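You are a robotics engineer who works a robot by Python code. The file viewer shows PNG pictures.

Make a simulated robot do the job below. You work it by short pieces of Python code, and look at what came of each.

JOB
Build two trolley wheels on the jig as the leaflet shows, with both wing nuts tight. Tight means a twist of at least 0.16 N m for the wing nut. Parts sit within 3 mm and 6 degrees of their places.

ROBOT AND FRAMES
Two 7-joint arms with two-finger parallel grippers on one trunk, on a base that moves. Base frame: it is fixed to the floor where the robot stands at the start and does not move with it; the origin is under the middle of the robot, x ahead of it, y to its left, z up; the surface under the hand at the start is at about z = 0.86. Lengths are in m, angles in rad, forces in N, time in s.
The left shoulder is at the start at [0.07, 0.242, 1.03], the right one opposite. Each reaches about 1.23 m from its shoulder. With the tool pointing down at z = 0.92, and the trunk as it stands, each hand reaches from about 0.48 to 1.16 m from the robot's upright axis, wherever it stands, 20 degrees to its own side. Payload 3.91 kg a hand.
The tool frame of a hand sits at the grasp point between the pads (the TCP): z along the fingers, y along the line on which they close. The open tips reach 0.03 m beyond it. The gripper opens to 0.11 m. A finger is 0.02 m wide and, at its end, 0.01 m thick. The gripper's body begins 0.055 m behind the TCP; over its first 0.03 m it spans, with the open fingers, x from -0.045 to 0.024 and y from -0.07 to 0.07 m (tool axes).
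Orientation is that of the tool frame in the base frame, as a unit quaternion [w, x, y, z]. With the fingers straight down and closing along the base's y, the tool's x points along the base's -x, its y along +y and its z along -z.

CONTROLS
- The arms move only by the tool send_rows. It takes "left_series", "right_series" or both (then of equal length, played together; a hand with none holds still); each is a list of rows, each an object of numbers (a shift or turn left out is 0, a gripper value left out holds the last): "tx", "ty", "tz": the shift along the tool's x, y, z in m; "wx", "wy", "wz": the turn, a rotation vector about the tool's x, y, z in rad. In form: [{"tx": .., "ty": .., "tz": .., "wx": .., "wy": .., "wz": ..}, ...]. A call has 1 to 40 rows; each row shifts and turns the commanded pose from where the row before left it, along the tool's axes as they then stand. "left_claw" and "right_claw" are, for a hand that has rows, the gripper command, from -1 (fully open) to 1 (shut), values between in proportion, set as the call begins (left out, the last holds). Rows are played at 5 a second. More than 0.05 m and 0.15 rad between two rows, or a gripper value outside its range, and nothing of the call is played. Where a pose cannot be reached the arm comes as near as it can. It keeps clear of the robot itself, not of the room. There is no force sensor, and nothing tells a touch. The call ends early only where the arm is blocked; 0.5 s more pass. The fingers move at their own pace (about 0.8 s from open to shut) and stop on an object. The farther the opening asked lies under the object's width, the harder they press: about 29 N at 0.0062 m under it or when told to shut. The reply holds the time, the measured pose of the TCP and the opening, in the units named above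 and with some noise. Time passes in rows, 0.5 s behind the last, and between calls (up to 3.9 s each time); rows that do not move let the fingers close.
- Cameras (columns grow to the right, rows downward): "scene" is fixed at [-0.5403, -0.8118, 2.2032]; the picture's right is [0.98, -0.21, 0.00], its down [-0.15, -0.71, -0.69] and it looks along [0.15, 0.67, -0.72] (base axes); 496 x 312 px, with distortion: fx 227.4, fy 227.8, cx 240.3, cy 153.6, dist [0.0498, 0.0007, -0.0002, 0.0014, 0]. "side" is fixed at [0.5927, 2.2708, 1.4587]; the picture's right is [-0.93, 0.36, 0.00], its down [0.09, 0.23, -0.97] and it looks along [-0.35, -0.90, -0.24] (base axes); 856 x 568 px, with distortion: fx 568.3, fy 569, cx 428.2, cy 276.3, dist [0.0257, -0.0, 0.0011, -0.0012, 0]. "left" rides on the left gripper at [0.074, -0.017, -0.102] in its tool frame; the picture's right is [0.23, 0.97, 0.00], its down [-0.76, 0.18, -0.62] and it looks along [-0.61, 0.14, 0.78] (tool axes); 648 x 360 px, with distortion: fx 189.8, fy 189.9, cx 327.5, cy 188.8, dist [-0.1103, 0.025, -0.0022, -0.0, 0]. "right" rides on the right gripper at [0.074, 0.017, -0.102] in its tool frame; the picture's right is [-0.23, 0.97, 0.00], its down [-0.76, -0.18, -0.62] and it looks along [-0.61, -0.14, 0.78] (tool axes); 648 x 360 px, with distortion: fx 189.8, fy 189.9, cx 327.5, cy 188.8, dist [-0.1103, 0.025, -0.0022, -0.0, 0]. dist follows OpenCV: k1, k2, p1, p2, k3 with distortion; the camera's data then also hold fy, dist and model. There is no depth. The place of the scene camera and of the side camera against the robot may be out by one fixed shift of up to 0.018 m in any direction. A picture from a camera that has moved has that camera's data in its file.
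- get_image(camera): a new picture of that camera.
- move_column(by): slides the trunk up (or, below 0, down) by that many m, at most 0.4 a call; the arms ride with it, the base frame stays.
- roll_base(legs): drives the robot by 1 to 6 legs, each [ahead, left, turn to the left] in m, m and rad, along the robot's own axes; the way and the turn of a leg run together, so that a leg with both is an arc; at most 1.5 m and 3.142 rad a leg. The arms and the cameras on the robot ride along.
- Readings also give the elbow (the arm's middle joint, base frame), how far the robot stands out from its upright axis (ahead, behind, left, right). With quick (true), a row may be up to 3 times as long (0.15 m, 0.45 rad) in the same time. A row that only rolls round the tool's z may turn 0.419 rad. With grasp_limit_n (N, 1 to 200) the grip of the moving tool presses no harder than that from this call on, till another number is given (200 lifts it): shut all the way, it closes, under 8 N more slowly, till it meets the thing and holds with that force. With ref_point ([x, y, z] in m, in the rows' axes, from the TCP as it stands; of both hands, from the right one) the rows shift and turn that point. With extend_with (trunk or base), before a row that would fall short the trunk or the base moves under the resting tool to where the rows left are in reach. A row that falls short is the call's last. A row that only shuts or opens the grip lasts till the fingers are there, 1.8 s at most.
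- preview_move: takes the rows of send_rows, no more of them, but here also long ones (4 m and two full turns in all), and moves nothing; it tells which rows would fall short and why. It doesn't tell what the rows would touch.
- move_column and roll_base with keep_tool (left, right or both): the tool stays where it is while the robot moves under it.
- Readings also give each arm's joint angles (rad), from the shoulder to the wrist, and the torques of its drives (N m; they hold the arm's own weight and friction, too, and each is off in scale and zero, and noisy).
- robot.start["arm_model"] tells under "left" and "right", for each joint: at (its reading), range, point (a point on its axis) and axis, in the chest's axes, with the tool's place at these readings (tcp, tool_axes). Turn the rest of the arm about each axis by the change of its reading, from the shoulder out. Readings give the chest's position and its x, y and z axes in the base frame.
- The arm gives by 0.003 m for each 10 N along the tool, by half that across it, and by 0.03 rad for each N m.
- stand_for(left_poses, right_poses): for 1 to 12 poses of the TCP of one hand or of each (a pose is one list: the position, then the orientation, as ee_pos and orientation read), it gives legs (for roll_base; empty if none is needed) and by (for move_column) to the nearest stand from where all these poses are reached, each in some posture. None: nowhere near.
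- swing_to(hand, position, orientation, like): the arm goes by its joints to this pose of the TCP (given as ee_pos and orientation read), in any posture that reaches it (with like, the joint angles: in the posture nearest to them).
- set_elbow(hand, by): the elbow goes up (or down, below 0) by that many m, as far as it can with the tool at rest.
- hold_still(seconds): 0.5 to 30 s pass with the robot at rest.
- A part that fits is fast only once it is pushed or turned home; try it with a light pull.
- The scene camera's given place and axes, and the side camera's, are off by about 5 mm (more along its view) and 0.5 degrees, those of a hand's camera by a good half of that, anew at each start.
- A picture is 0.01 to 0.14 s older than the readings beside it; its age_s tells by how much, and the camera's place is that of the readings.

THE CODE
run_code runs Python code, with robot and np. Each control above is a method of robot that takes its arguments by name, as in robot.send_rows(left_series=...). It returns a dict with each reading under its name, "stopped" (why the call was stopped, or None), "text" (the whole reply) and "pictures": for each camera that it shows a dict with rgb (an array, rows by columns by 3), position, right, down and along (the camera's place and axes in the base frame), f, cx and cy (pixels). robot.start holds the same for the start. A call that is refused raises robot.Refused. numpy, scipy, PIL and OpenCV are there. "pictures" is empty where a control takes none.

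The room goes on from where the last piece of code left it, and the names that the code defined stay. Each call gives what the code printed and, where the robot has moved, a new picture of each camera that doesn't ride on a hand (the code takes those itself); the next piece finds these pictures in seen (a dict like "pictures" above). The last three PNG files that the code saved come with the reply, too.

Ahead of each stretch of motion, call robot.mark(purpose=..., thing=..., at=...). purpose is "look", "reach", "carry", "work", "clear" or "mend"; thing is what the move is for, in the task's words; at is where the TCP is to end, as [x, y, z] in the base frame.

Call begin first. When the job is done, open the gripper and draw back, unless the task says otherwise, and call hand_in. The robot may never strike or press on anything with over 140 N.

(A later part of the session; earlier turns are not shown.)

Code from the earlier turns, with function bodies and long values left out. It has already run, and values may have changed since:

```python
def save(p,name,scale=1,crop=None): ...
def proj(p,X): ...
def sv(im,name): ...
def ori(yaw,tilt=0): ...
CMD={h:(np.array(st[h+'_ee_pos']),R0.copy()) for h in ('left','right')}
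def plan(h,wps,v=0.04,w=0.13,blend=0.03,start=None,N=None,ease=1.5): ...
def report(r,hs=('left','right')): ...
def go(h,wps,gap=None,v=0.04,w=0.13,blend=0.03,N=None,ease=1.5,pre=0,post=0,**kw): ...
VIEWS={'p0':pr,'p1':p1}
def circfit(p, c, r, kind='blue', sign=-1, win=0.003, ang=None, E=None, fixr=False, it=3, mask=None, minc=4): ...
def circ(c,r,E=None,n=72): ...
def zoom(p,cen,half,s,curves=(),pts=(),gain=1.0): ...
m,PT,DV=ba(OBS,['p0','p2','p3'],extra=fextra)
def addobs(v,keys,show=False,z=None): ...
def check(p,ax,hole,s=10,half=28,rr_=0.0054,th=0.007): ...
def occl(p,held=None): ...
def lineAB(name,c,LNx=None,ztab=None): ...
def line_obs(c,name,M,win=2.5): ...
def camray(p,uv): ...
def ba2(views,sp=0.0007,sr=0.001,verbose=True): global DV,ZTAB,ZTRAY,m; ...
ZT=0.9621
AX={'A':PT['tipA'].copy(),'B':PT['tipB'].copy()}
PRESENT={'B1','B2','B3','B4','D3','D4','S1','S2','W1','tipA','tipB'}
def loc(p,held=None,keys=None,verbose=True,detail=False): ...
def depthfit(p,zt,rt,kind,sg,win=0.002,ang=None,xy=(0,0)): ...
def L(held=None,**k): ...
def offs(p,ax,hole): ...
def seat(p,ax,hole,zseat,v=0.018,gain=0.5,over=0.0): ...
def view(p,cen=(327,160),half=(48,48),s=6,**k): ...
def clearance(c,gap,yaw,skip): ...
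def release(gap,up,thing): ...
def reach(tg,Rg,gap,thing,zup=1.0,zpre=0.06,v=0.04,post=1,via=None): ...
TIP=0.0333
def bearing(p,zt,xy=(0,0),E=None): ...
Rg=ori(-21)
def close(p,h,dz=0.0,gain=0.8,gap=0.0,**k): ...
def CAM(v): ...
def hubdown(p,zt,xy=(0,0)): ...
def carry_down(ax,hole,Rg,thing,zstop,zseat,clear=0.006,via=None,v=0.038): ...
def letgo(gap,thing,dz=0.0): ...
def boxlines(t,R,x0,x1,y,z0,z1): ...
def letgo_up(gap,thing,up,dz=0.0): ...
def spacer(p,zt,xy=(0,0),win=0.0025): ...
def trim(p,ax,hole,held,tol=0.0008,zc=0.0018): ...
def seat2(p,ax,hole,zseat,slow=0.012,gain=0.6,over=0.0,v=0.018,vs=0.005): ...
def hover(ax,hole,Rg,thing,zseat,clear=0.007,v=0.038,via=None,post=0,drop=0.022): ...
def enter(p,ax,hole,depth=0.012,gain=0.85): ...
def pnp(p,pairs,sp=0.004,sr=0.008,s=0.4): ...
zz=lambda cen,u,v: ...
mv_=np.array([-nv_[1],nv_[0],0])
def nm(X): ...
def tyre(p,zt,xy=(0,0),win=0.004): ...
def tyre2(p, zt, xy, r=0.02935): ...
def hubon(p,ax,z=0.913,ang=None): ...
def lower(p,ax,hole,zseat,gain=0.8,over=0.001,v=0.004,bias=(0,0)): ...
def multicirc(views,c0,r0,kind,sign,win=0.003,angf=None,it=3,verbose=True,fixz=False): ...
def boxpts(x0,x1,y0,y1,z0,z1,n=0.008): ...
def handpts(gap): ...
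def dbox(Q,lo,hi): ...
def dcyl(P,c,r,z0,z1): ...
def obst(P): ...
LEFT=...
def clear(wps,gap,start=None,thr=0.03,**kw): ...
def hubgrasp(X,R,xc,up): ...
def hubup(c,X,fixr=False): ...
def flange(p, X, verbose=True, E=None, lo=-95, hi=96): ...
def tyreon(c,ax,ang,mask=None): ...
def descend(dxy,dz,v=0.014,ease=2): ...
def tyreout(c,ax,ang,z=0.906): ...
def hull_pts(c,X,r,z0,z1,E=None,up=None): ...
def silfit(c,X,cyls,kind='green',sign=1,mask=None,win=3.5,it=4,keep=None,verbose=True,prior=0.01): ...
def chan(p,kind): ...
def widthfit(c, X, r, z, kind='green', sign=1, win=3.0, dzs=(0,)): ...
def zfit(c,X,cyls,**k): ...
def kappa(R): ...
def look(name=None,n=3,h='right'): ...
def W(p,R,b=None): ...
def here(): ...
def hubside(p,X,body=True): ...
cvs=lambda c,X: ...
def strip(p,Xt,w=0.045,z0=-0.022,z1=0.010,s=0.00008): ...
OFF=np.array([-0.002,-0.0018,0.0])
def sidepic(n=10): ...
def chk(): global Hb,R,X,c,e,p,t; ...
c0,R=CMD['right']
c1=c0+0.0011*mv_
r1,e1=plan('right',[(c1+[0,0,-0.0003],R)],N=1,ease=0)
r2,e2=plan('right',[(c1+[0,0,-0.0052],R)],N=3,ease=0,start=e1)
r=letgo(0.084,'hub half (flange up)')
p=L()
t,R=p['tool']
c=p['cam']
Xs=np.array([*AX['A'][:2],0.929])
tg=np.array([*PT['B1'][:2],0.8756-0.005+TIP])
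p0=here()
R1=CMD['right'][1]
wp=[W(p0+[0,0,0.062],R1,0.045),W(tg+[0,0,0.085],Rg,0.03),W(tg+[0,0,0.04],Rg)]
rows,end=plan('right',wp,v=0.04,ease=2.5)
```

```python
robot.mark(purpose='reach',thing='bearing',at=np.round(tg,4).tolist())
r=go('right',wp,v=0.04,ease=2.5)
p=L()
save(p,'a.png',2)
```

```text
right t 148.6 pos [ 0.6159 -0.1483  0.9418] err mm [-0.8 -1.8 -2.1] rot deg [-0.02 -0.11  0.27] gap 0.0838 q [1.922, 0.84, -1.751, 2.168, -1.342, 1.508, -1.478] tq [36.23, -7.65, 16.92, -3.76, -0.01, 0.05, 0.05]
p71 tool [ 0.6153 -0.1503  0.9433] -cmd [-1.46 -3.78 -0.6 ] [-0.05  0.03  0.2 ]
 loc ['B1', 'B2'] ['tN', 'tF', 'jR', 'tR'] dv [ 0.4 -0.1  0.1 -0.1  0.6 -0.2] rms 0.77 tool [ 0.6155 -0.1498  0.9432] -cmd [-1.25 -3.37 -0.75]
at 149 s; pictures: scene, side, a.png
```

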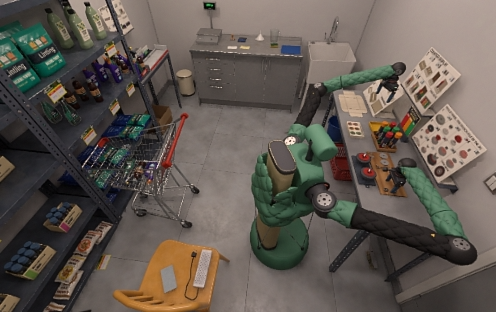

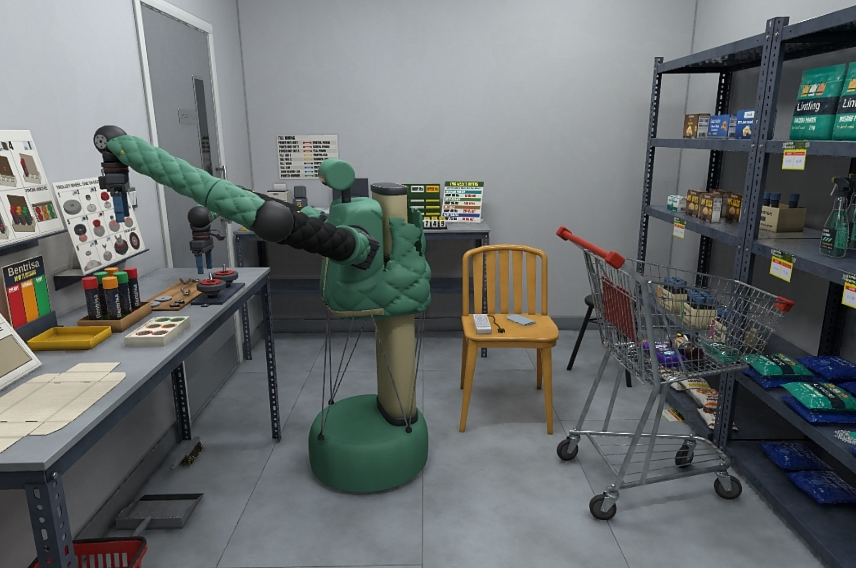

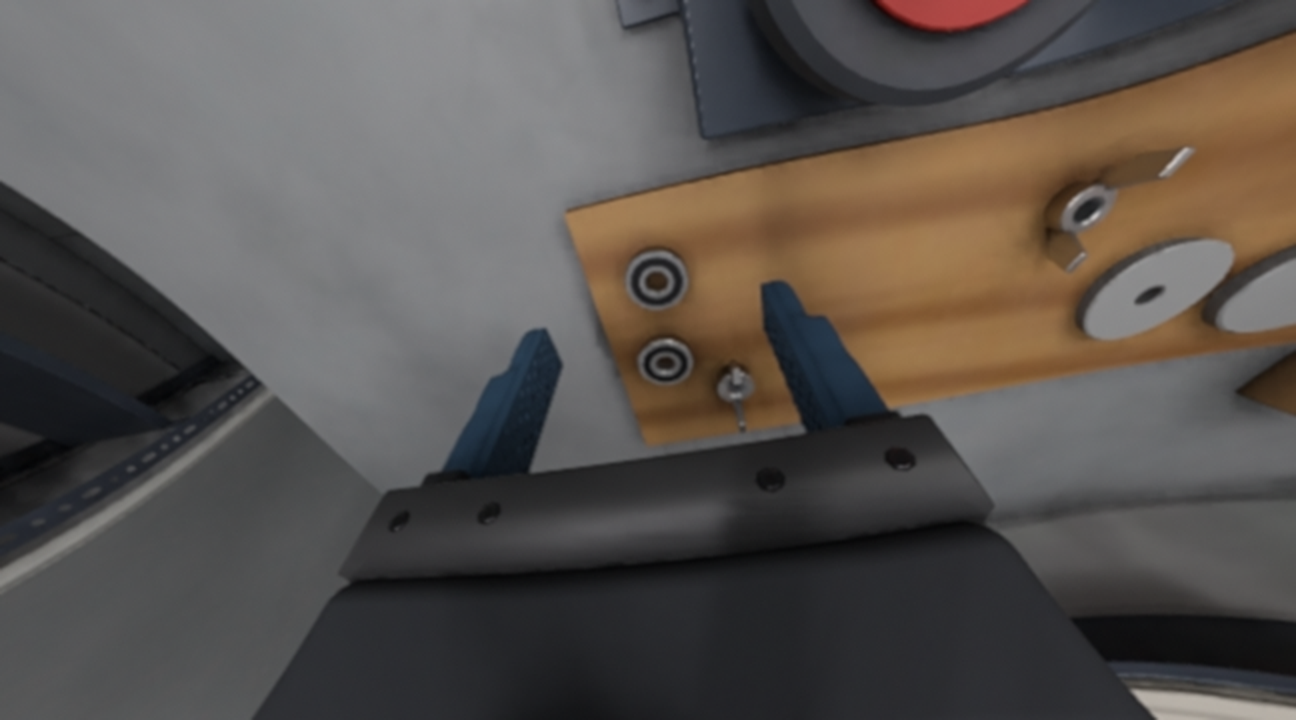

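```python
t,R=p['tool']; d=tg-t
r=go('right',[(CMD['right'][0]+[0.6*d[0],0.6*d[1],d[2]],Rg)],gap=0.043,v=0.016,ease=2)
p=L(); t,R=p['tool']
h=R.T@(PT['B1']-t); print('B1 in tool',np.round(h*1e3,2))
hb=bearing(p,h[2],h[:2])
sv(view(p,gain=1.3),'a.png')
```

```text
right t 150.0 pos [ 0.6147 -0.1474  0.9037] err mm [-1.6 -1.9 -0.9] rot deg [-0.11  0.02  0.27] gap 0.0438 q [1.885, 0.836, -1.785, 2.18, -1.396, 1.468, -1.466] tq [35.19, -7.49, 16.92, -1.94, -0.06, -0.16, 0.09]
p72 tool [ 0.6141 -0.1483  0.9049] -cmd [-2.2  -2.8   0.29] [-0.1   0.22  0.11]
 loc ['B1', 'B2'] ['tN', 'tF', 'jR', 'tR'] dv [ 0.5  0.1  0.1 -0.3  0.9 -0.6] rms 1.41 tool [ 0.6146 -0.1479  0.9049] -cmd [-1.67 -2.38  0.27]
B1 in tool [-0.31 -0.22 29.33]
 bearing [-0.11 -0.68 29.33] 8.17 [-0.04 -0.63 29.33] 12.16 mean r 10.166 0.04 0.08
at 150 s; pictures: scene, side, a.png
```

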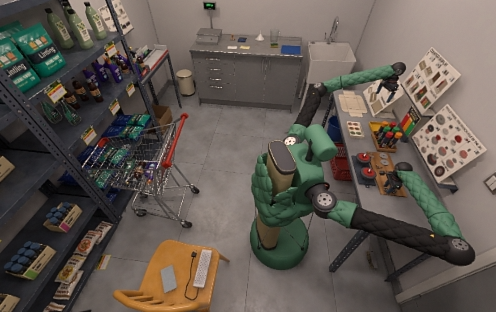

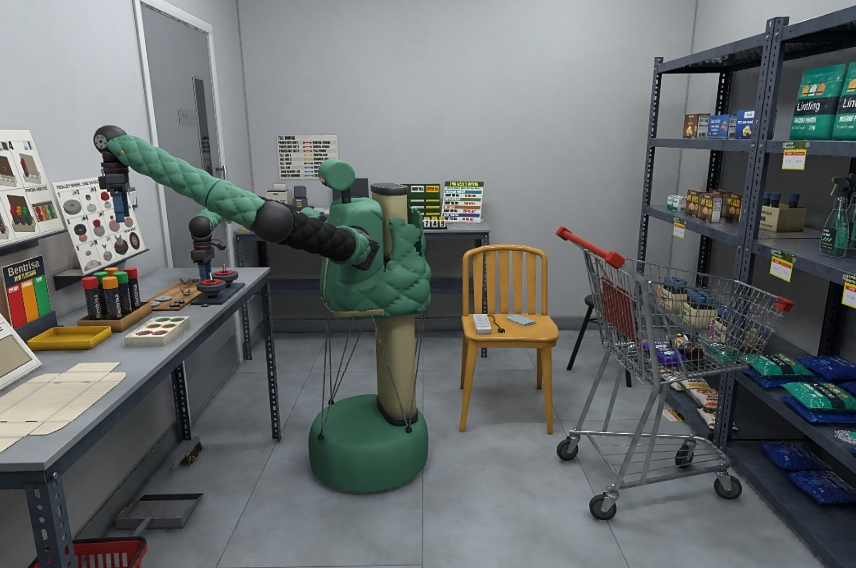

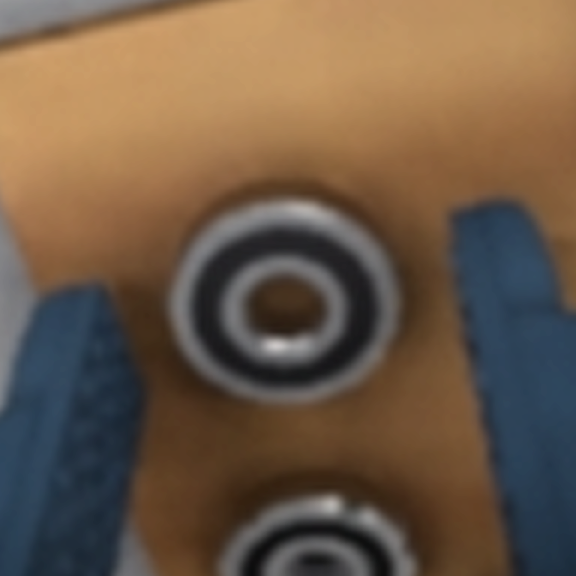

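```python
r=close(p,np.array([0,0,0.]),dz=-0.0011,N=1,ease=0)
p=L(0.018); t,R=p['tool']
h=R.T@(PT['B1']-t); print('B1 in tool',np.round(h*1e3,2))
hb=bearing(p,h[2],h[:2])
sv(view(p,gain=1.3),'a.png')
PRESENT.discard('B1'); LEFT.pop('B1')
```

```text
right t 150.7 pos [ 0.6143 -0.1472  0.9032] err mm [-2.  -1.7 -0.3] rot deg [-0.2   0.15  0.27] gap 0.0286 q [1.883, 0.836, -1.785, 2.18, -1.396, 1.47, -1.464] tq [34.42, -6.97, 15.48, -1.71, 0.18, -0.09, 0.06]
p73 tool [ 0.6137 -0.1481  0.9044] -cmd [-2.59 -2.54  0.89] [-0.18  0.27  0.12]
 loc [] ['tN', 'tF', 'jR', 'tR'] dv [ 0.3 -0.1 -0.1 -0.1  0.3  0.3] rms 0.9 tool [ 0.6138 -0.1477  0.9044] -cmd [-2.5  -2.17  0.86]
B1 in tool [-1.17 -0.08 28.81]
 bearing [-0.55 -0.31 28.81] 8.18 [-0.52 -0.3  28.81] 12.19 mean r 10.189 0.08 0.08
at 151 s; pictures: scene, side, a.png
```

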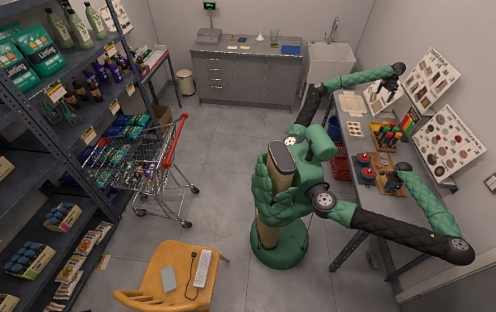

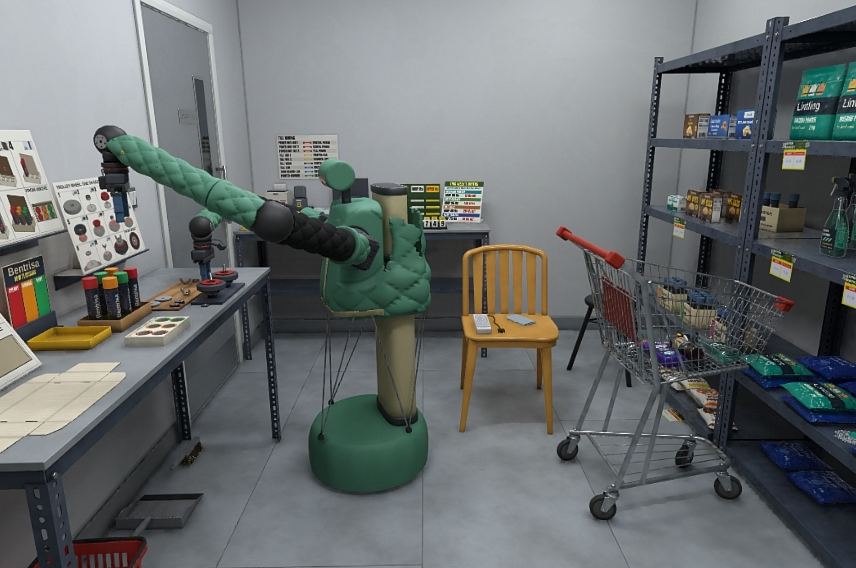

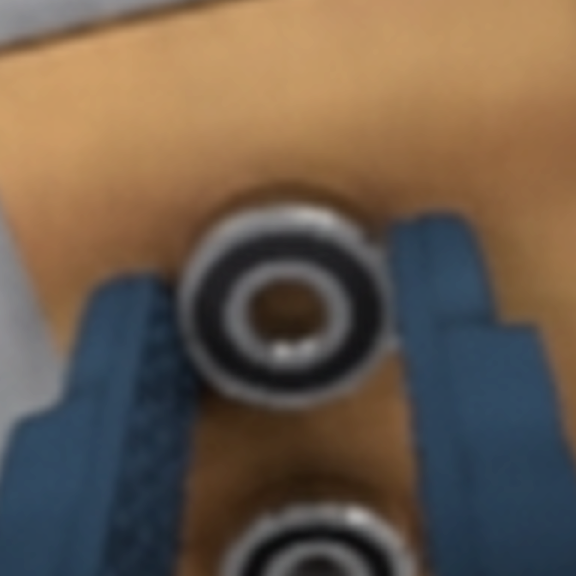

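```python
for k,v in VIEWS.items():
    if v.get('gap') and 0.026<v['gap']<0.031:
        tt,RR=v['tool']; print(k,v['gap'],np.round(tt,4),np.round((tt-v['cmd'][0])*1e3,1))
        try:
            zt=0.025 if k not in('p73',) else 0.0288
            b=bearing(v,zt)
            for a in 'AB':
                if np.linalg.norm((tt-AX[a])[:2])<0.01: print('    axle in tool',np.round(RR.T@(AX[a]-tt)*1e3,2))
        except Exception as ex: print(ex)
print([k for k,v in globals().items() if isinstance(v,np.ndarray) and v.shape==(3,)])
```

```text
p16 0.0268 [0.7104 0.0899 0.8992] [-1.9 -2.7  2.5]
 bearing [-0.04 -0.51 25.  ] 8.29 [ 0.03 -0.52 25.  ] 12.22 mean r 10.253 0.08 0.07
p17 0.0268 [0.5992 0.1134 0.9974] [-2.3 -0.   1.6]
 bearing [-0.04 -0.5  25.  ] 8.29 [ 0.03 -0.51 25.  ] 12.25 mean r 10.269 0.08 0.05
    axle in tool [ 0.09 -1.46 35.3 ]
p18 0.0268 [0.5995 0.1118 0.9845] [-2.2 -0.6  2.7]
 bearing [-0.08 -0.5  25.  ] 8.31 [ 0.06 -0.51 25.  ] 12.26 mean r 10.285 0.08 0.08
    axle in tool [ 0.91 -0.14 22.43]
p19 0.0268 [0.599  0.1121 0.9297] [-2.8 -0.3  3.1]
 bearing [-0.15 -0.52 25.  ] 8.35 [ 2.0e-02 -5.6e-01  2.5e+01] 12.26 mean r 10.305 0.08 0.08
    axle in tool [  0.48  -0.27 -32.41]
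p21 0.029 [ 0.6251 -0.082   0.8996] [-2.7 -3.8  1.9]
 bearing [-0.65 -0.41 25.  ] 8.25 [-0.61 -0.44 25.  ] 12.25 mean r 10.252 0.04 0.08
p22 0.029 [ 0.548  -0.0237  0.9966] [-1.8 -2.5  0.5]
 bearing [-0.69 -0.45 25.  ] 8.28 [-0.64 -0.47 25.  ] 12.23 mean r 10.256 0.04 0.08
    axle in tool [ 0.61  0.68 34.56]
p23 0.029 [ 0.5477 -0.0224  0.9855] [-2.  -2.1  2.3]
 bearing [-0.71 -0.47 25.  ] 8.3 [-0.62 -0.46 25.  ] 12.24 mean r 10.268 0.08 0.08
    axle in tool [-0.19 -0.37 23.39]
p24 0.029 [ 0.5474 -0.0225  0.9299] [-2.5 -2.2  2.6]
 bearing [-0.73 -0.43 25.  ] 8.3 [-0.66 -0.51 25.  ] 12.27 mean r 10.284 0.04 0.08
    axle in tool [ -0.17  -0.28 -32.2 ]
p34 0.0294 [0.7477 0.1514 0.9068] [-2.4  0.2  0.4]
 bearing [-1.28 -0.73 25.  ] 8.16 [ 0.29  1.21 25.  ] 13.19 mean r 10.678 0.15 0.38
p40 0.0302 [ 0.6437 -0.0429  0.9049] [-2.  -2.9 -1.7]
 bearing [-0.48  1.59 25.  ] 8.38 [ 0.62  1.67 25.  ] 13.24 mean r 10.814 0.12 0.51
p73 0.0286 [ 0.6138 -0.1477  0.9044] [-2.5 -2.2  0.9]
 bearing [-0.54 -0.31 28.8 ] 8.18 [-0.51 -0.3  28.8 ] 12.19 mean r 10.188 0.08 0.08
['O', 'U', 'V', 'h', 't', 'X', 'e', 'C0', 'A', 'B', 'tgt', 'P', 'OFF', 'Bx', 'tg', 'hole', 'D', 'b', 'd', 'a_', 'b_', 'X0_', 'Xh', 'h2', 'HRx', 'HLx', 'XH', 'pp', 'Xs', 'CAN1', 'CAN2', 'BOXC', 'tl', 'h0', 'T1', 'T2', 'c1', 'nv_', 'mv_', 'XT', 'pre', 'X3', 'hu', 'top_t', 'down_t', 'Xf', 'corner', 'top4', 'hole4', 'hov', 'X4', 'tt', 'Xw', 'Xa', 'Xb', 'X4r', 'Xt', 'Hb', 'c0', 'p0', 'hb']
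at 151 s; pictures: none, as the robot has not moved
```

```python
hole=np.array([-0.00036,-0.00028,0.0385])
OFF[:]=[-0.0019,-0.0023,0]
r=hover('B',hole,Rg,'bearing',0.922)
p=L(0.018); e=offs(p,'B',hole); hb=bearing(p,0.0285)
c=p['cam']; Xs=np.array([*AX['B'][:2],0.929])
sv(zoom(c,proj(c,AX['B']),(60,60),7,[proj(c,circ(Xs,0.035)),proj(c,circ(Xs,0.01535))],[proj(c,AX['B'])],gain=1.3),'a.png')
```

```text
right t 153.6 pos [ 0.5481 -0.0209  1.0063] err mm [-1.1 -0.8 -1.3] rot deg [-0.2   0.15  0.27] gap 0.0286 q [2.025, 0.607, -1.677, 2.187, -1.183, 1.489, -1.234] tq [36.72, -5.31, 15.56, -5.97, 0.11, -0.06, 0.1]
p74 tool [ 0.5472 -0.0219  1.0085] -cmd [-2.1  -1.74  0.88] [-0.27  0.21  0.16]
 loc ['W1', 'tipA'] ['jN', 'tN', 'jL', 'tL', 'jR'] dv [ 0.7  0.5  0.5 -0.1  0.4  0.4] rms 0.3 tool [ 0.5481 -0.0217  1.0084] -cmd [-1.1  -1.56  0.81]
 hole - axle mm [0.69 0.6  7.81]
 bearing [-0.37 -0.29 28.5 ] 8.17 [-0.4  -0.29 28.5 ] 12.17 mean r 10.168 0.08 0.04
at 154 s; pictures: scene, side, a.png
```

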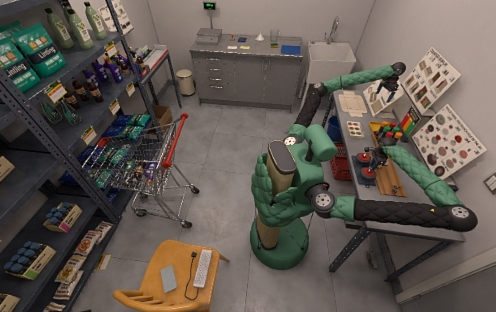

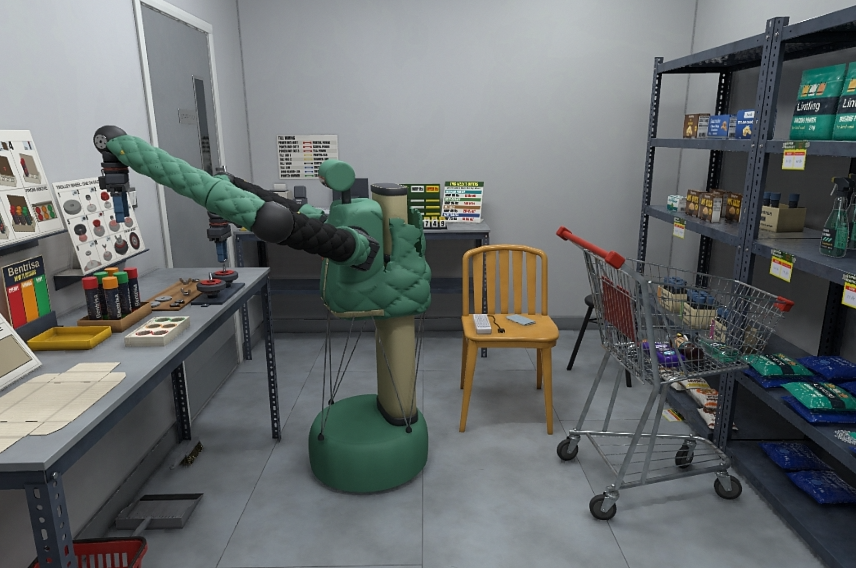

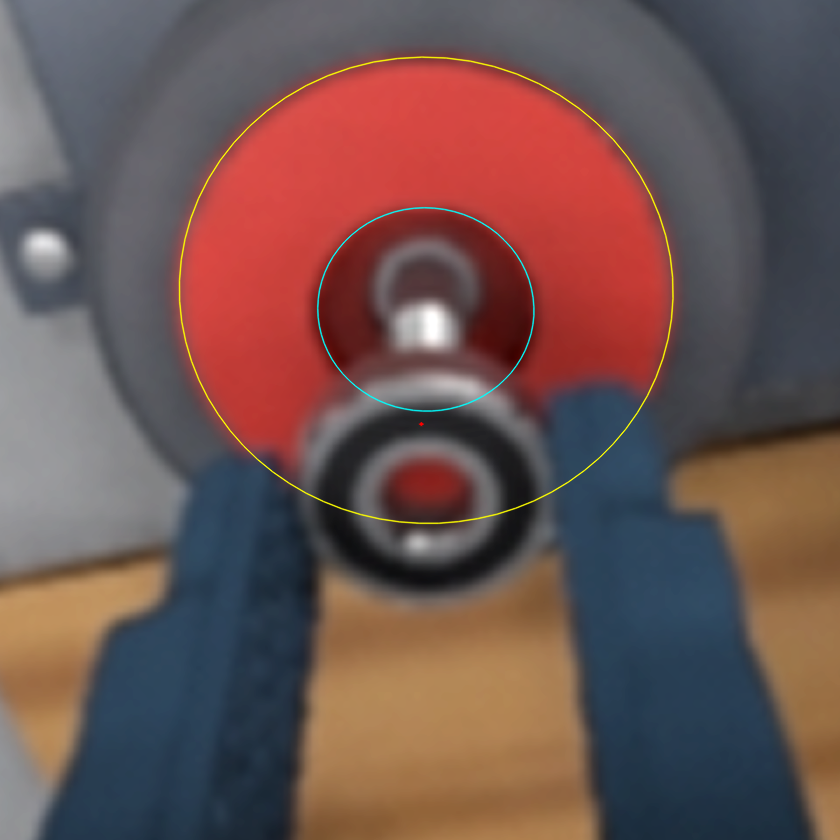

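```python
def recess(p,ax,z=0.929):
    c=p['cam']; Xs=np.array([*AX[ax][:2],z]); a=np.degrees(np.arctan2(*(c['position']-Xs)[1::-1]))
    f=circfit(c,Xs,0.035,'red',-1,0.003,ang=a+np.arange(-100,101,4)); g=circfit(c,Xs,0.0154,'r',1,0.002,ang=a+np.arange(-110,111,5))
    for n,k in(('flange',f),('recess',g)):
        if k: print(' ',n,np.round((k['c']-AX[ax])[:2]*1e3,2),'dia',round(k['r']*2e3,2),k['n'],round(k['mad']*1e3,2))
    return f,g
recess(p,'B')
r=enter(p,'B',hole,depth=0.012,gain=0.7)
p=L(0.018); e=offs(p,'B',hole); hb=bearing(p,0.0285); recess(p,'B')
c=p['cam']
sv(zoom(c,proj(c,AX['B']-[0,0,0.015]),(60,60),7,[proj(c,circ(Xs,0.035)),proj(c,circ(Xs,0.01535))],[proj(c,AX['B'])],gain=1.3),'a.png')
```

```text
flange [ 0.04 -0.21] dia 70.03 51 0.06
  recess [ 0.38 -0.42] dia 31.73 45 0.12
 hole - axle mm [0.69 0.6  7.81]
right t 155.2 pos [ 0.5477 -0.0223  0.9866] err mm [-1.1 -1.7 -1.2] rot deg [-0.18  0.27  0.27] gap 0.0286 q [2.002, 0.606, -1.689, 2.203, -1.216, 1.473, -1.222] tq [37.08, -5.33, 15.38, -5.23, -0.07, -0.18, 0.16]
p75 tool [ 0.5471 -0.0223  0.9894] -cmd [-1.7  -1.76  1.6 ] [-0.17  0.14  0.15]
 loc ['W1', 'tipA'] ['jN', 'tN', 'jL', 'tL', 'jR'] dv [ 0.2 -0.6  0.3  0.3  0.   0.3] rms 0.33 tool [ 0.5469 -0.022   0.9887] -cmd [-1.83 -1.43  0.92]
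 hole - axle mm [ -0.5    0.36 -11.89]
 bearing [-0.43 -0.31 28.5 ] 8.19 [-0.34 -0.26 28.5 ] 12.15 mean r 10.167 0.08 0.08
  flange [-0.05 -0.57] dia 70.19 51 0.11
  recess [ 0.39 -0.99] dia 32.39 41 0.13
at 155 s; pictures: scene, side, a.png
```

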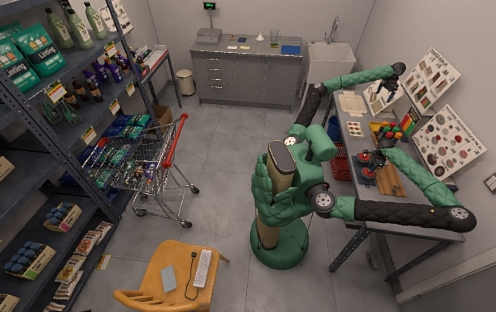

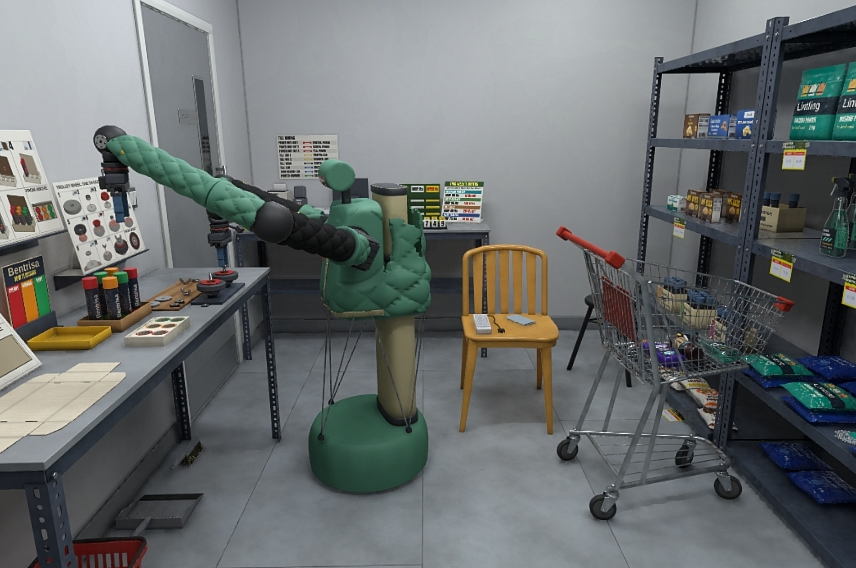

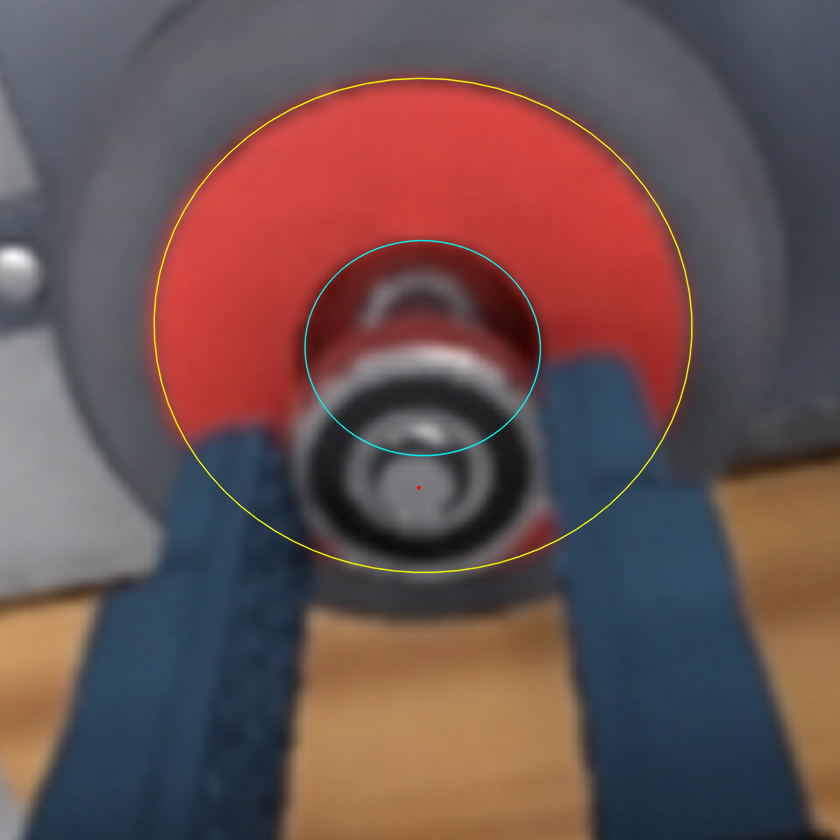

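```python
def seat3(p,ax,hole,zseat,bias=(0,0),slow=0.009,gain=0.8,v=0.014,vs=0.003):
    e=offs(p,ax,hole); c0,R=CMD['right']; dz=zseat-(ZT+e[2])
    end=c0+[-gain*(e[0]-bias[0]),-gain*(e[1]-bias[1]),dz]; n=int(np.ceil((-dz-slow)/v+0.5)); ns=int(np.ceil(slow/vs))
    r1,e1=plan('right',[(end+[0,0,slow],R)],v=v,N=n,ease=0.5)
    r2,e2=plan('right',[(end,R)],N=ns,ease=0,start=e1)
    r=robot.send_rows(right_series=r1+r2); CMD['right']=e2; report(r,('right',)); return r
r=seat3(p,'B',hole,0.9243,bias=(0.0001,-0.0003))
p=L(0.018); e=offs(p,'B',hole); hb=bearing(p,0.0285); recess(p,'B'); print('bottom',ZT+e[2])
c=p['cam']
sv(zoom(c,proj(c,AX['B']-[0,0,0.025]),(60,60),7,[proj(c,circ(Xs,0.035))],[proj(c,AX['B'])],gain=1.3),'a.png')
```

```text
hole - axle mm [ -0.5    0.36 -11.89]
right t 156.6 pos [ 0.5478 -0.0225  0.9612] err mm [-1.4 -1.4 -0.7] rot deg [0.04 0.23 0.38] gap 0.0286 q [1.977, 0.607, -1.719, 2.217, -1.255, 1.443, -1.215] tq [35.92, -4.47, 14.79, -5.65, -0.63, 0.37, 0.22]
p76 tool [ 0.546  -0.0226  0.9624] -cmd [-3.27 -1.47  0.56] [0.02 0.42 0.18]
 loc ['tipA'] ['jN', 'tN', 'tL', 'jR'] dv [ 0.5  0.8  0.5 -0.5  0.3 -0.2] rms 0.31 tool [ 0.5472 -0.0227  0.9626] -cmd [-2.1  -1.61  0.7 ]
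 hole - axle mm [ -0.44  -0.25 -38.02]
 bearing [-0.43 -0.25 28.5 ] 8.16 [-0.33 -0.28 28.5 ] 12.13 mean r 10.147 0.08 0.08
  flange [-0.28 -0.4 ] dia 70.06 50 0.11
  recess [ 0.8  -1.06] dia 33.37 34 0.1
bottom 0.9240754104364501
at 157 s; pictures: scene, side, a.png
```

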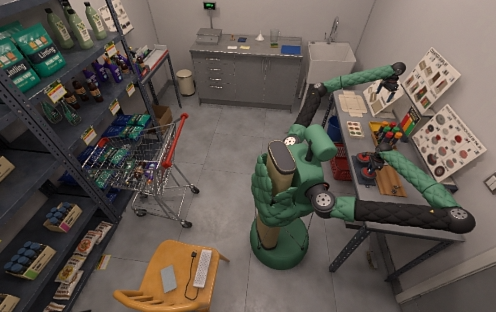

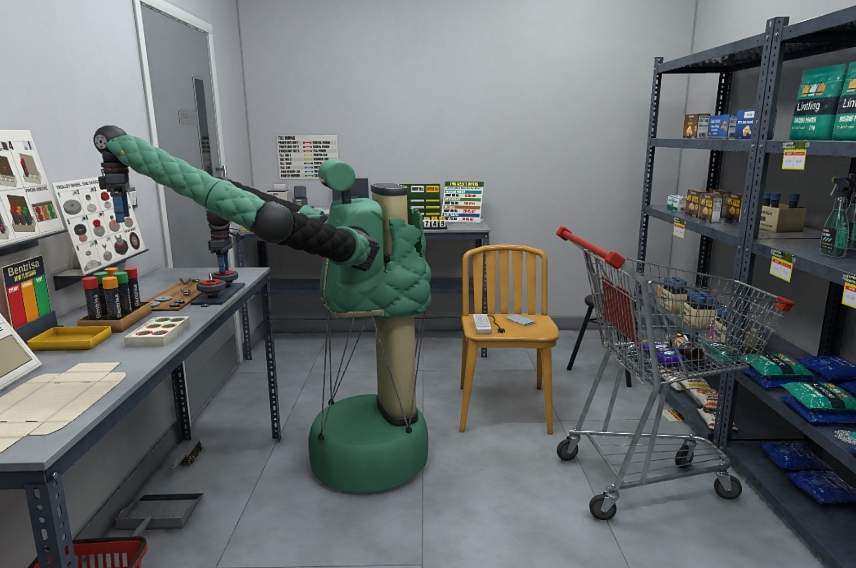

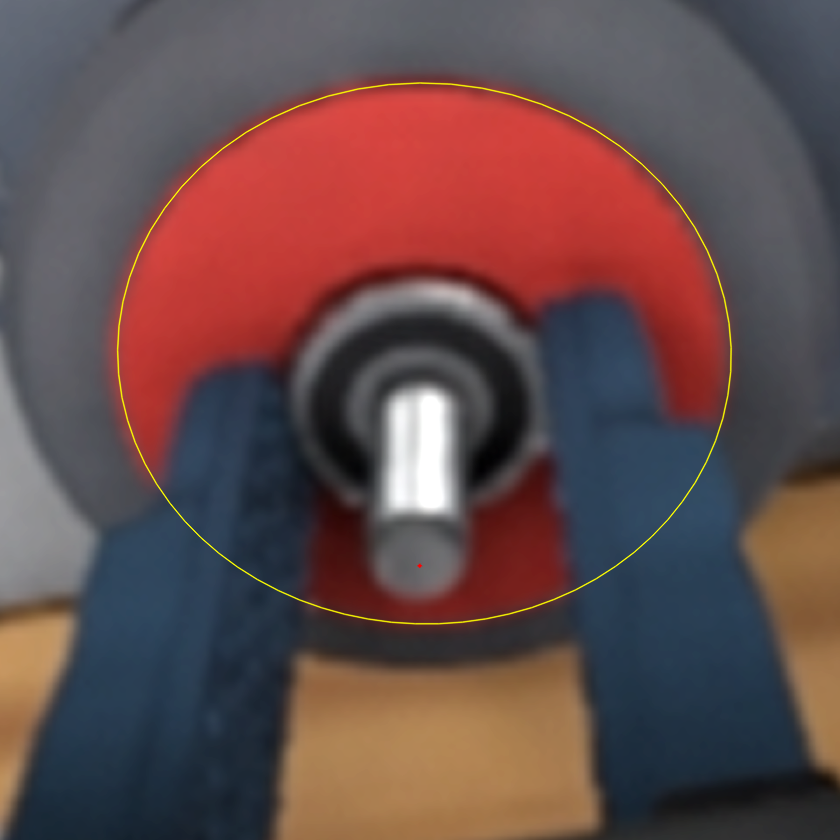

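```python
r=letgo(0.040,'bearing',dz=0.0005)
p=L(); t,R=p['tool']; c=p['cam']
def bearing_on(p,ax,z):
    c=p['cam']; Xs=np.array([*AX[ax][:2],z]); a=np.degrees(np.arctan2(*(c['position']-Xs)[1::-1]))
    f=circfit(c,Xs,0.0122,'gray',1,0.0018,ang=a+np.arange(-130,131,5)); g=circfit(c,Xs,0.0082,'gray',-1,0.0018,ang=a+np.arange(-110,111,5))
    u=(c['position']-Xs)[:2]; dist=np.linalg.norm(u); u/=dist; hgt=c['position'][2]-z
    for k in(f,g):
        d=(k['c']-AX[ax])[:2]; print('  ring',np.round(d*1e3,2),round(k['r']*1e3,2),k['n'],round(k['mad']*1e3,2),'-> top if centred',round(z-(d@u)*hgt/dist,4))
bearing_on(p,'B',0.932); recess(p,'B')
sv(zoom(c,proj(c,AX['B']-[0,0,0.025]),(60,60),7,[proj(c,circ(Xs,0.035)),proj(c,circ([*AX['B'][:2],0.932],0.0122))],[proj(c,AX['B'])],gain=1.3),'a.png')
for yaw in(-21,0,10,20,30,45,60,70): print(yaw,[clearance(PT['B2'],g,yaw,'B2') for g in(0.038,0.040)])
```

```text
right t 157.1 pos [ 0.5487 -0.023   0.9615] err mm [-0.5 -1.9 -0.9] rot deg [-0.07  0.25  0.38] gap 0.0396 q [1.977, 0.607, -1.719, 2.215, -1.255, 1.445, -1.216] tq [37.21, -3.98, 15.31, -4.23, 0.11, 0.02, 0.15]
p77 tool [ 0.549  -0.0236  0.9618] -cmd [-0.27 -2.54 -0.59] [-0.06  0.34  0.25]
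 loc ['tipA', 'tipB'] ['jN', 'tN', 'tL', 'jR'] dv [-0.2 -0.3 -0.4  0.4 -0.4 -0.4] rms 0.35 tool [ 0.5484 -0.0236  0.9618] -cmd [-0.9  -2.48 -0.51]
  ring [-1.47  0.25] 12.04 53 0.05 -> top if centred 0.9297
  ring [-1.36  0.21] 8.09 45 0.04 -> top if centred 0.9299
  flange [-0.76 -0.74] dia 69.88 48 0.12
  recess [-0.28 -0.63] dia 32.81 44 0.08
-21 [(np.float64(0.004900000000000001), 'N1'), (np.float64(0.0039), 'N1')]
0 [(np.float64(0.0038), 'N1'), (np.float64(0.003), 'N1')]
10 [(np.float64(0.0072), 'N1'), (np.float64(0.007), 'N1')]
20 [(np.float64(0.012), 'N1'), (np.float64(0.012), 'N1')]
30 [(np.float64(0.016399999999999998), 'N1'), (np.float64(0.016399999999999998), 'N1')]
45 [(np.float64(0.0213), 'N1'), (np.float64(0.0213), 'N1')]
60 [(np.float64(0.0192), 'N1'), (np.float64(0.0192), 'N1')]
70 [(np.float64(0.0155), 'N1'), (np.float64(0.0155), 'N1')]
at 157 s; pictures: scene, side, a.png
```

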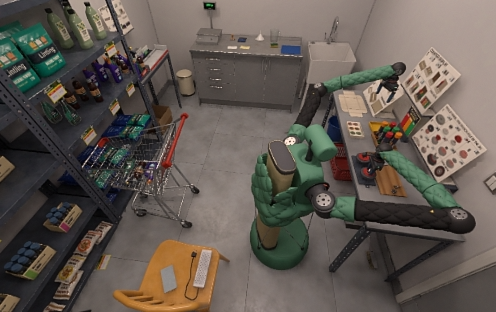

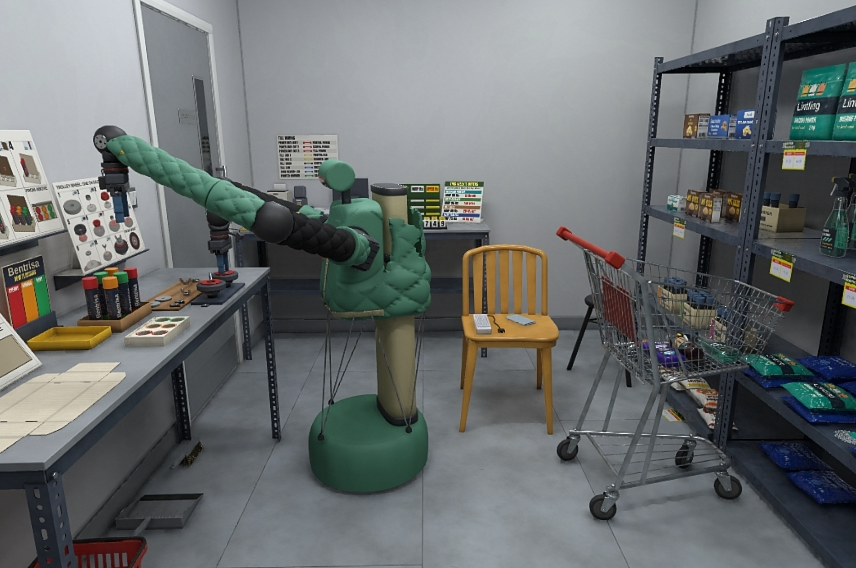

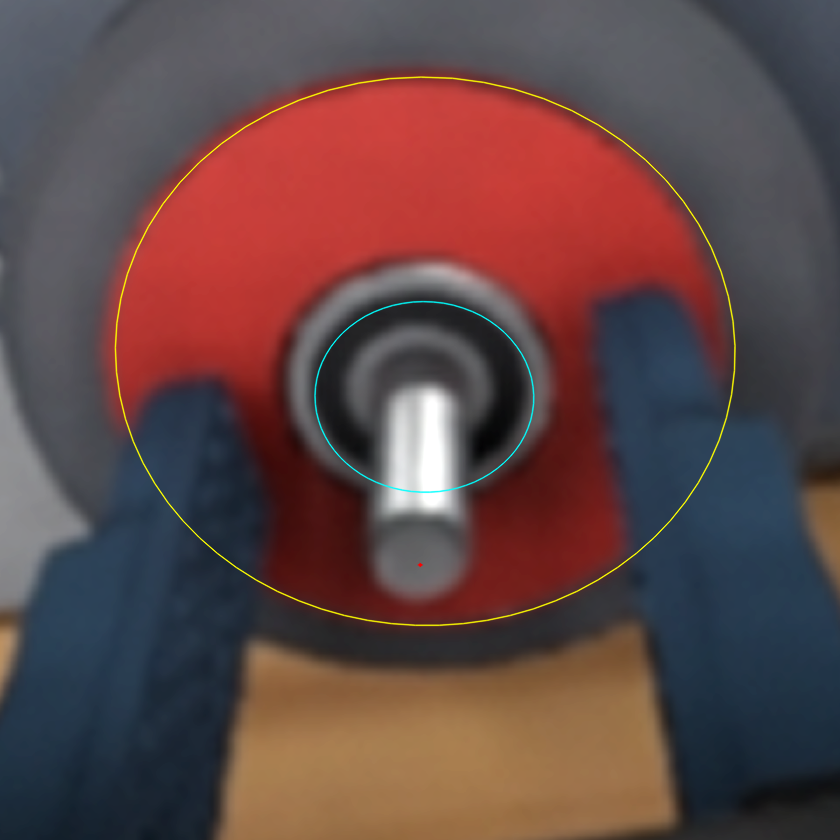

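```python
R20=ori(20)
tg=np.array([*PT['B2'][:2],0.8756-0.005+TIP])
OFF[:]=[-0.0017,-0.0027,0.0003]
p0=here(); R1=CMD['right'][1]
via=[W((p0[0],p0[1],1.018),R1,0.03),W(tg+[0,0,0.06],R20,0.04),W(tg,R20)]
clear(via,0.04)
```

```text
{'axleB': (14.0, 'fingers', 0.6), 'tyreB': (4.4, 'fingers', 0.0), 'N1': (9.9, 'fingers', 2.7), 'B2': (5.0, 'fingers', 2.95), 'tray': (5.1, 'fingers', 3.0), 'table': (10.9, 'fingers', 3.0)}
at 157 s; pictures: none, as the robot has not moved
```

```python
r=reach(tg,R20,0.040,'bearing',via=via,v=0.036)
p=L(); t,R=p['tool']
h=R.T@(PT['B2']-t); print('B2 in tool',np.round(h*1e3,2))
hb=bearing(p,h[2],h[:2])
sv(view(p,half=(70,50),gain=1.3),'a.png')
```

```text
right t 160.2 pos [ 0.6574 -0.1693  0.9029] err mm [-1.6 -1.4 -0.7] rot deg [0.09 0.13 0.15] gap 0.0395 q [1.819, 0.855, -1.726, 2.094, -1.422, 1.517, -2.269] tq [37.06, -6.0, 17.1, -1.82, -0.02, -0.12, 0.19]
p78 tool [ 0.6576 -0.1711  0.9026] -cmd [-1.45 -3.11 -0.98] [-0.07  0.28  0.02]
 loc ['B2'] ['tN', 'tL', 'jR', 'tR'] dv [-0.3 -0.  -1.  -0.1  0.3 -0.5] rms 1.24 tool [ 0.657  -0.1714  0.9034] -cmd [-2.03 -3.47 -0.16]
B2 in tool [-0.7   0.6  27.85]
 bearing [-4.400e-01 -2.000e-02  2.785e+01] 8.13 [-0.41 -0.06 27.85] 12.12 mean r 10.125 0.04 0.08
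at 160 s; pictures: scene, side, a.png
```

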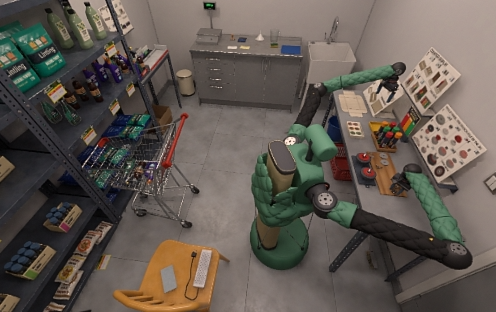

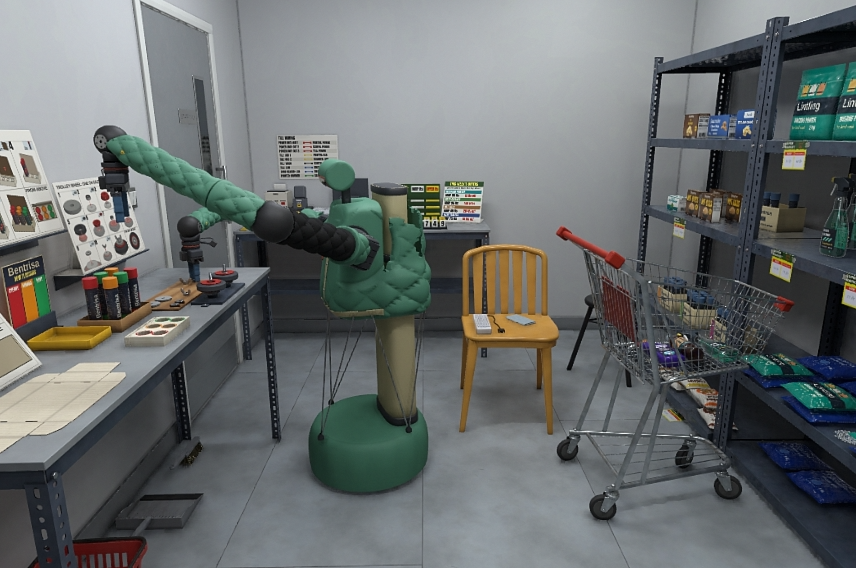

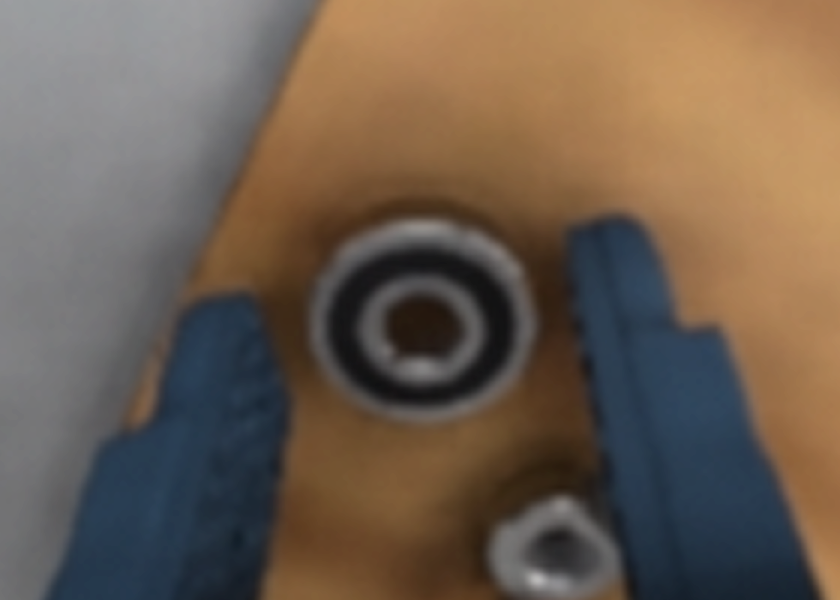

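```python
r=close(p,np.zeros(3),dz=1e-6,N=1,ease=0)
p=L(0.018); t,R=p['tool']
print('B2 in tool',np.round(R.T@(PT['B2']-t)*1e3,2))
hb=bearing(p,0.0281)
PRESENT.discard('B2'); LEFT.pop('B2')
if 0.026<p['gap']<0.031:
    hole=np.array([hb[0],-0.00028,0.0381])
    OFF[:]=[-0.0020,-0.0002,0.0005]
    r=hover('A',hole,R20,'bearing',0.921)
    p=L(0.018); e=offs(p,'A',hole); hb=bearing(p,0.0281); recess(p,'A')
    c=p['cam']; Xs=np.array([*AX['A'][:2],0.929])
    sv(zoom(c,proj(c,AX['A']),(60,60),7,[proj(c,circ(Xs,0.035)),proj(c,circ(Xs,0.01535))],[proj(c,AX['A'])],gain=1.3),'a.png')
    save(p,'b.png',2)
```

```text
right t 161.1 pos [ 0.6573 -0.1694  0.9034] err mm [-1.7 -1.5 -0.2] rot deg [0.09 0.13 0.15] gap 0.0289 q [1.819, 0.855, -1.726, 2.093, -1.421, 1.518, -2.269] tq [37.92, -6.1, 17.5, -2.2, 0.06, 0.03, 0.08]
p79 tool [ 0.657  -0.1693  0.9047] -cmd [-2.03 -1.4   1.1 ] [-0.04  0.22 -0.08]
 loc [] ['tN', 'tL', 'jR', 'tR'] dv [-2.5 -0.9 -0.1  0.2 -0.1 -0.4] rms 0.39 tool [ 0.6565 -0.1719  0.9042] -cmd [-2.53 -3.96  0.58]
B2 in tool [-1.31  0.9  28.6 ]
 bearing [-0.79 -0.36 28.1 ] 8.16 [-0.79 -0.39 28.1 ] 12.12 mean r 10.14 0.08 0.08
right t 164.6 pos [0.5979 0.1104 1.0048] err mm [-1.8 -1.8 -1.9] rot deg [-0.02  0.11  0.15] gap 0.0289 q [1.944, 0.347, -1.627, 1.948, -1.225, 1.51, -1.911] tq [41.62, -1.33, 17.52, -5.53, 0.0, -0.2, 0.13]
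p80 tool [0.5992 0.1107 1.0071] -cmd [-0.46 -1.48  0.39] [-0.15  0.08  0.11]
 loc ['tipB'] ['jN', 'tN', 'jL', 'jF', 'tF', 'tR'] dv [-0.2 -1.4 -1.6  0.5 -0.2  0.4] rms 0.59 tool [0.5971 0.1102 1.0074] -cmd [-2.58 -2.01  0.72]
 hole - axle mm [-0.65 -1.89  7.22]
 bearing [-0.81 -0.34 28.1 ] 8.18 [-0.8 -0.4 28.1] 12.13 mean r 10.153 0.04 0.08
  flange [-0.49  0.23] dia 70.1 51 0.12
  recess [-0.22  0.3 ] dia 31.81 45 0.12
at 165 s; pictures: scene, side, a.png, b.png
```

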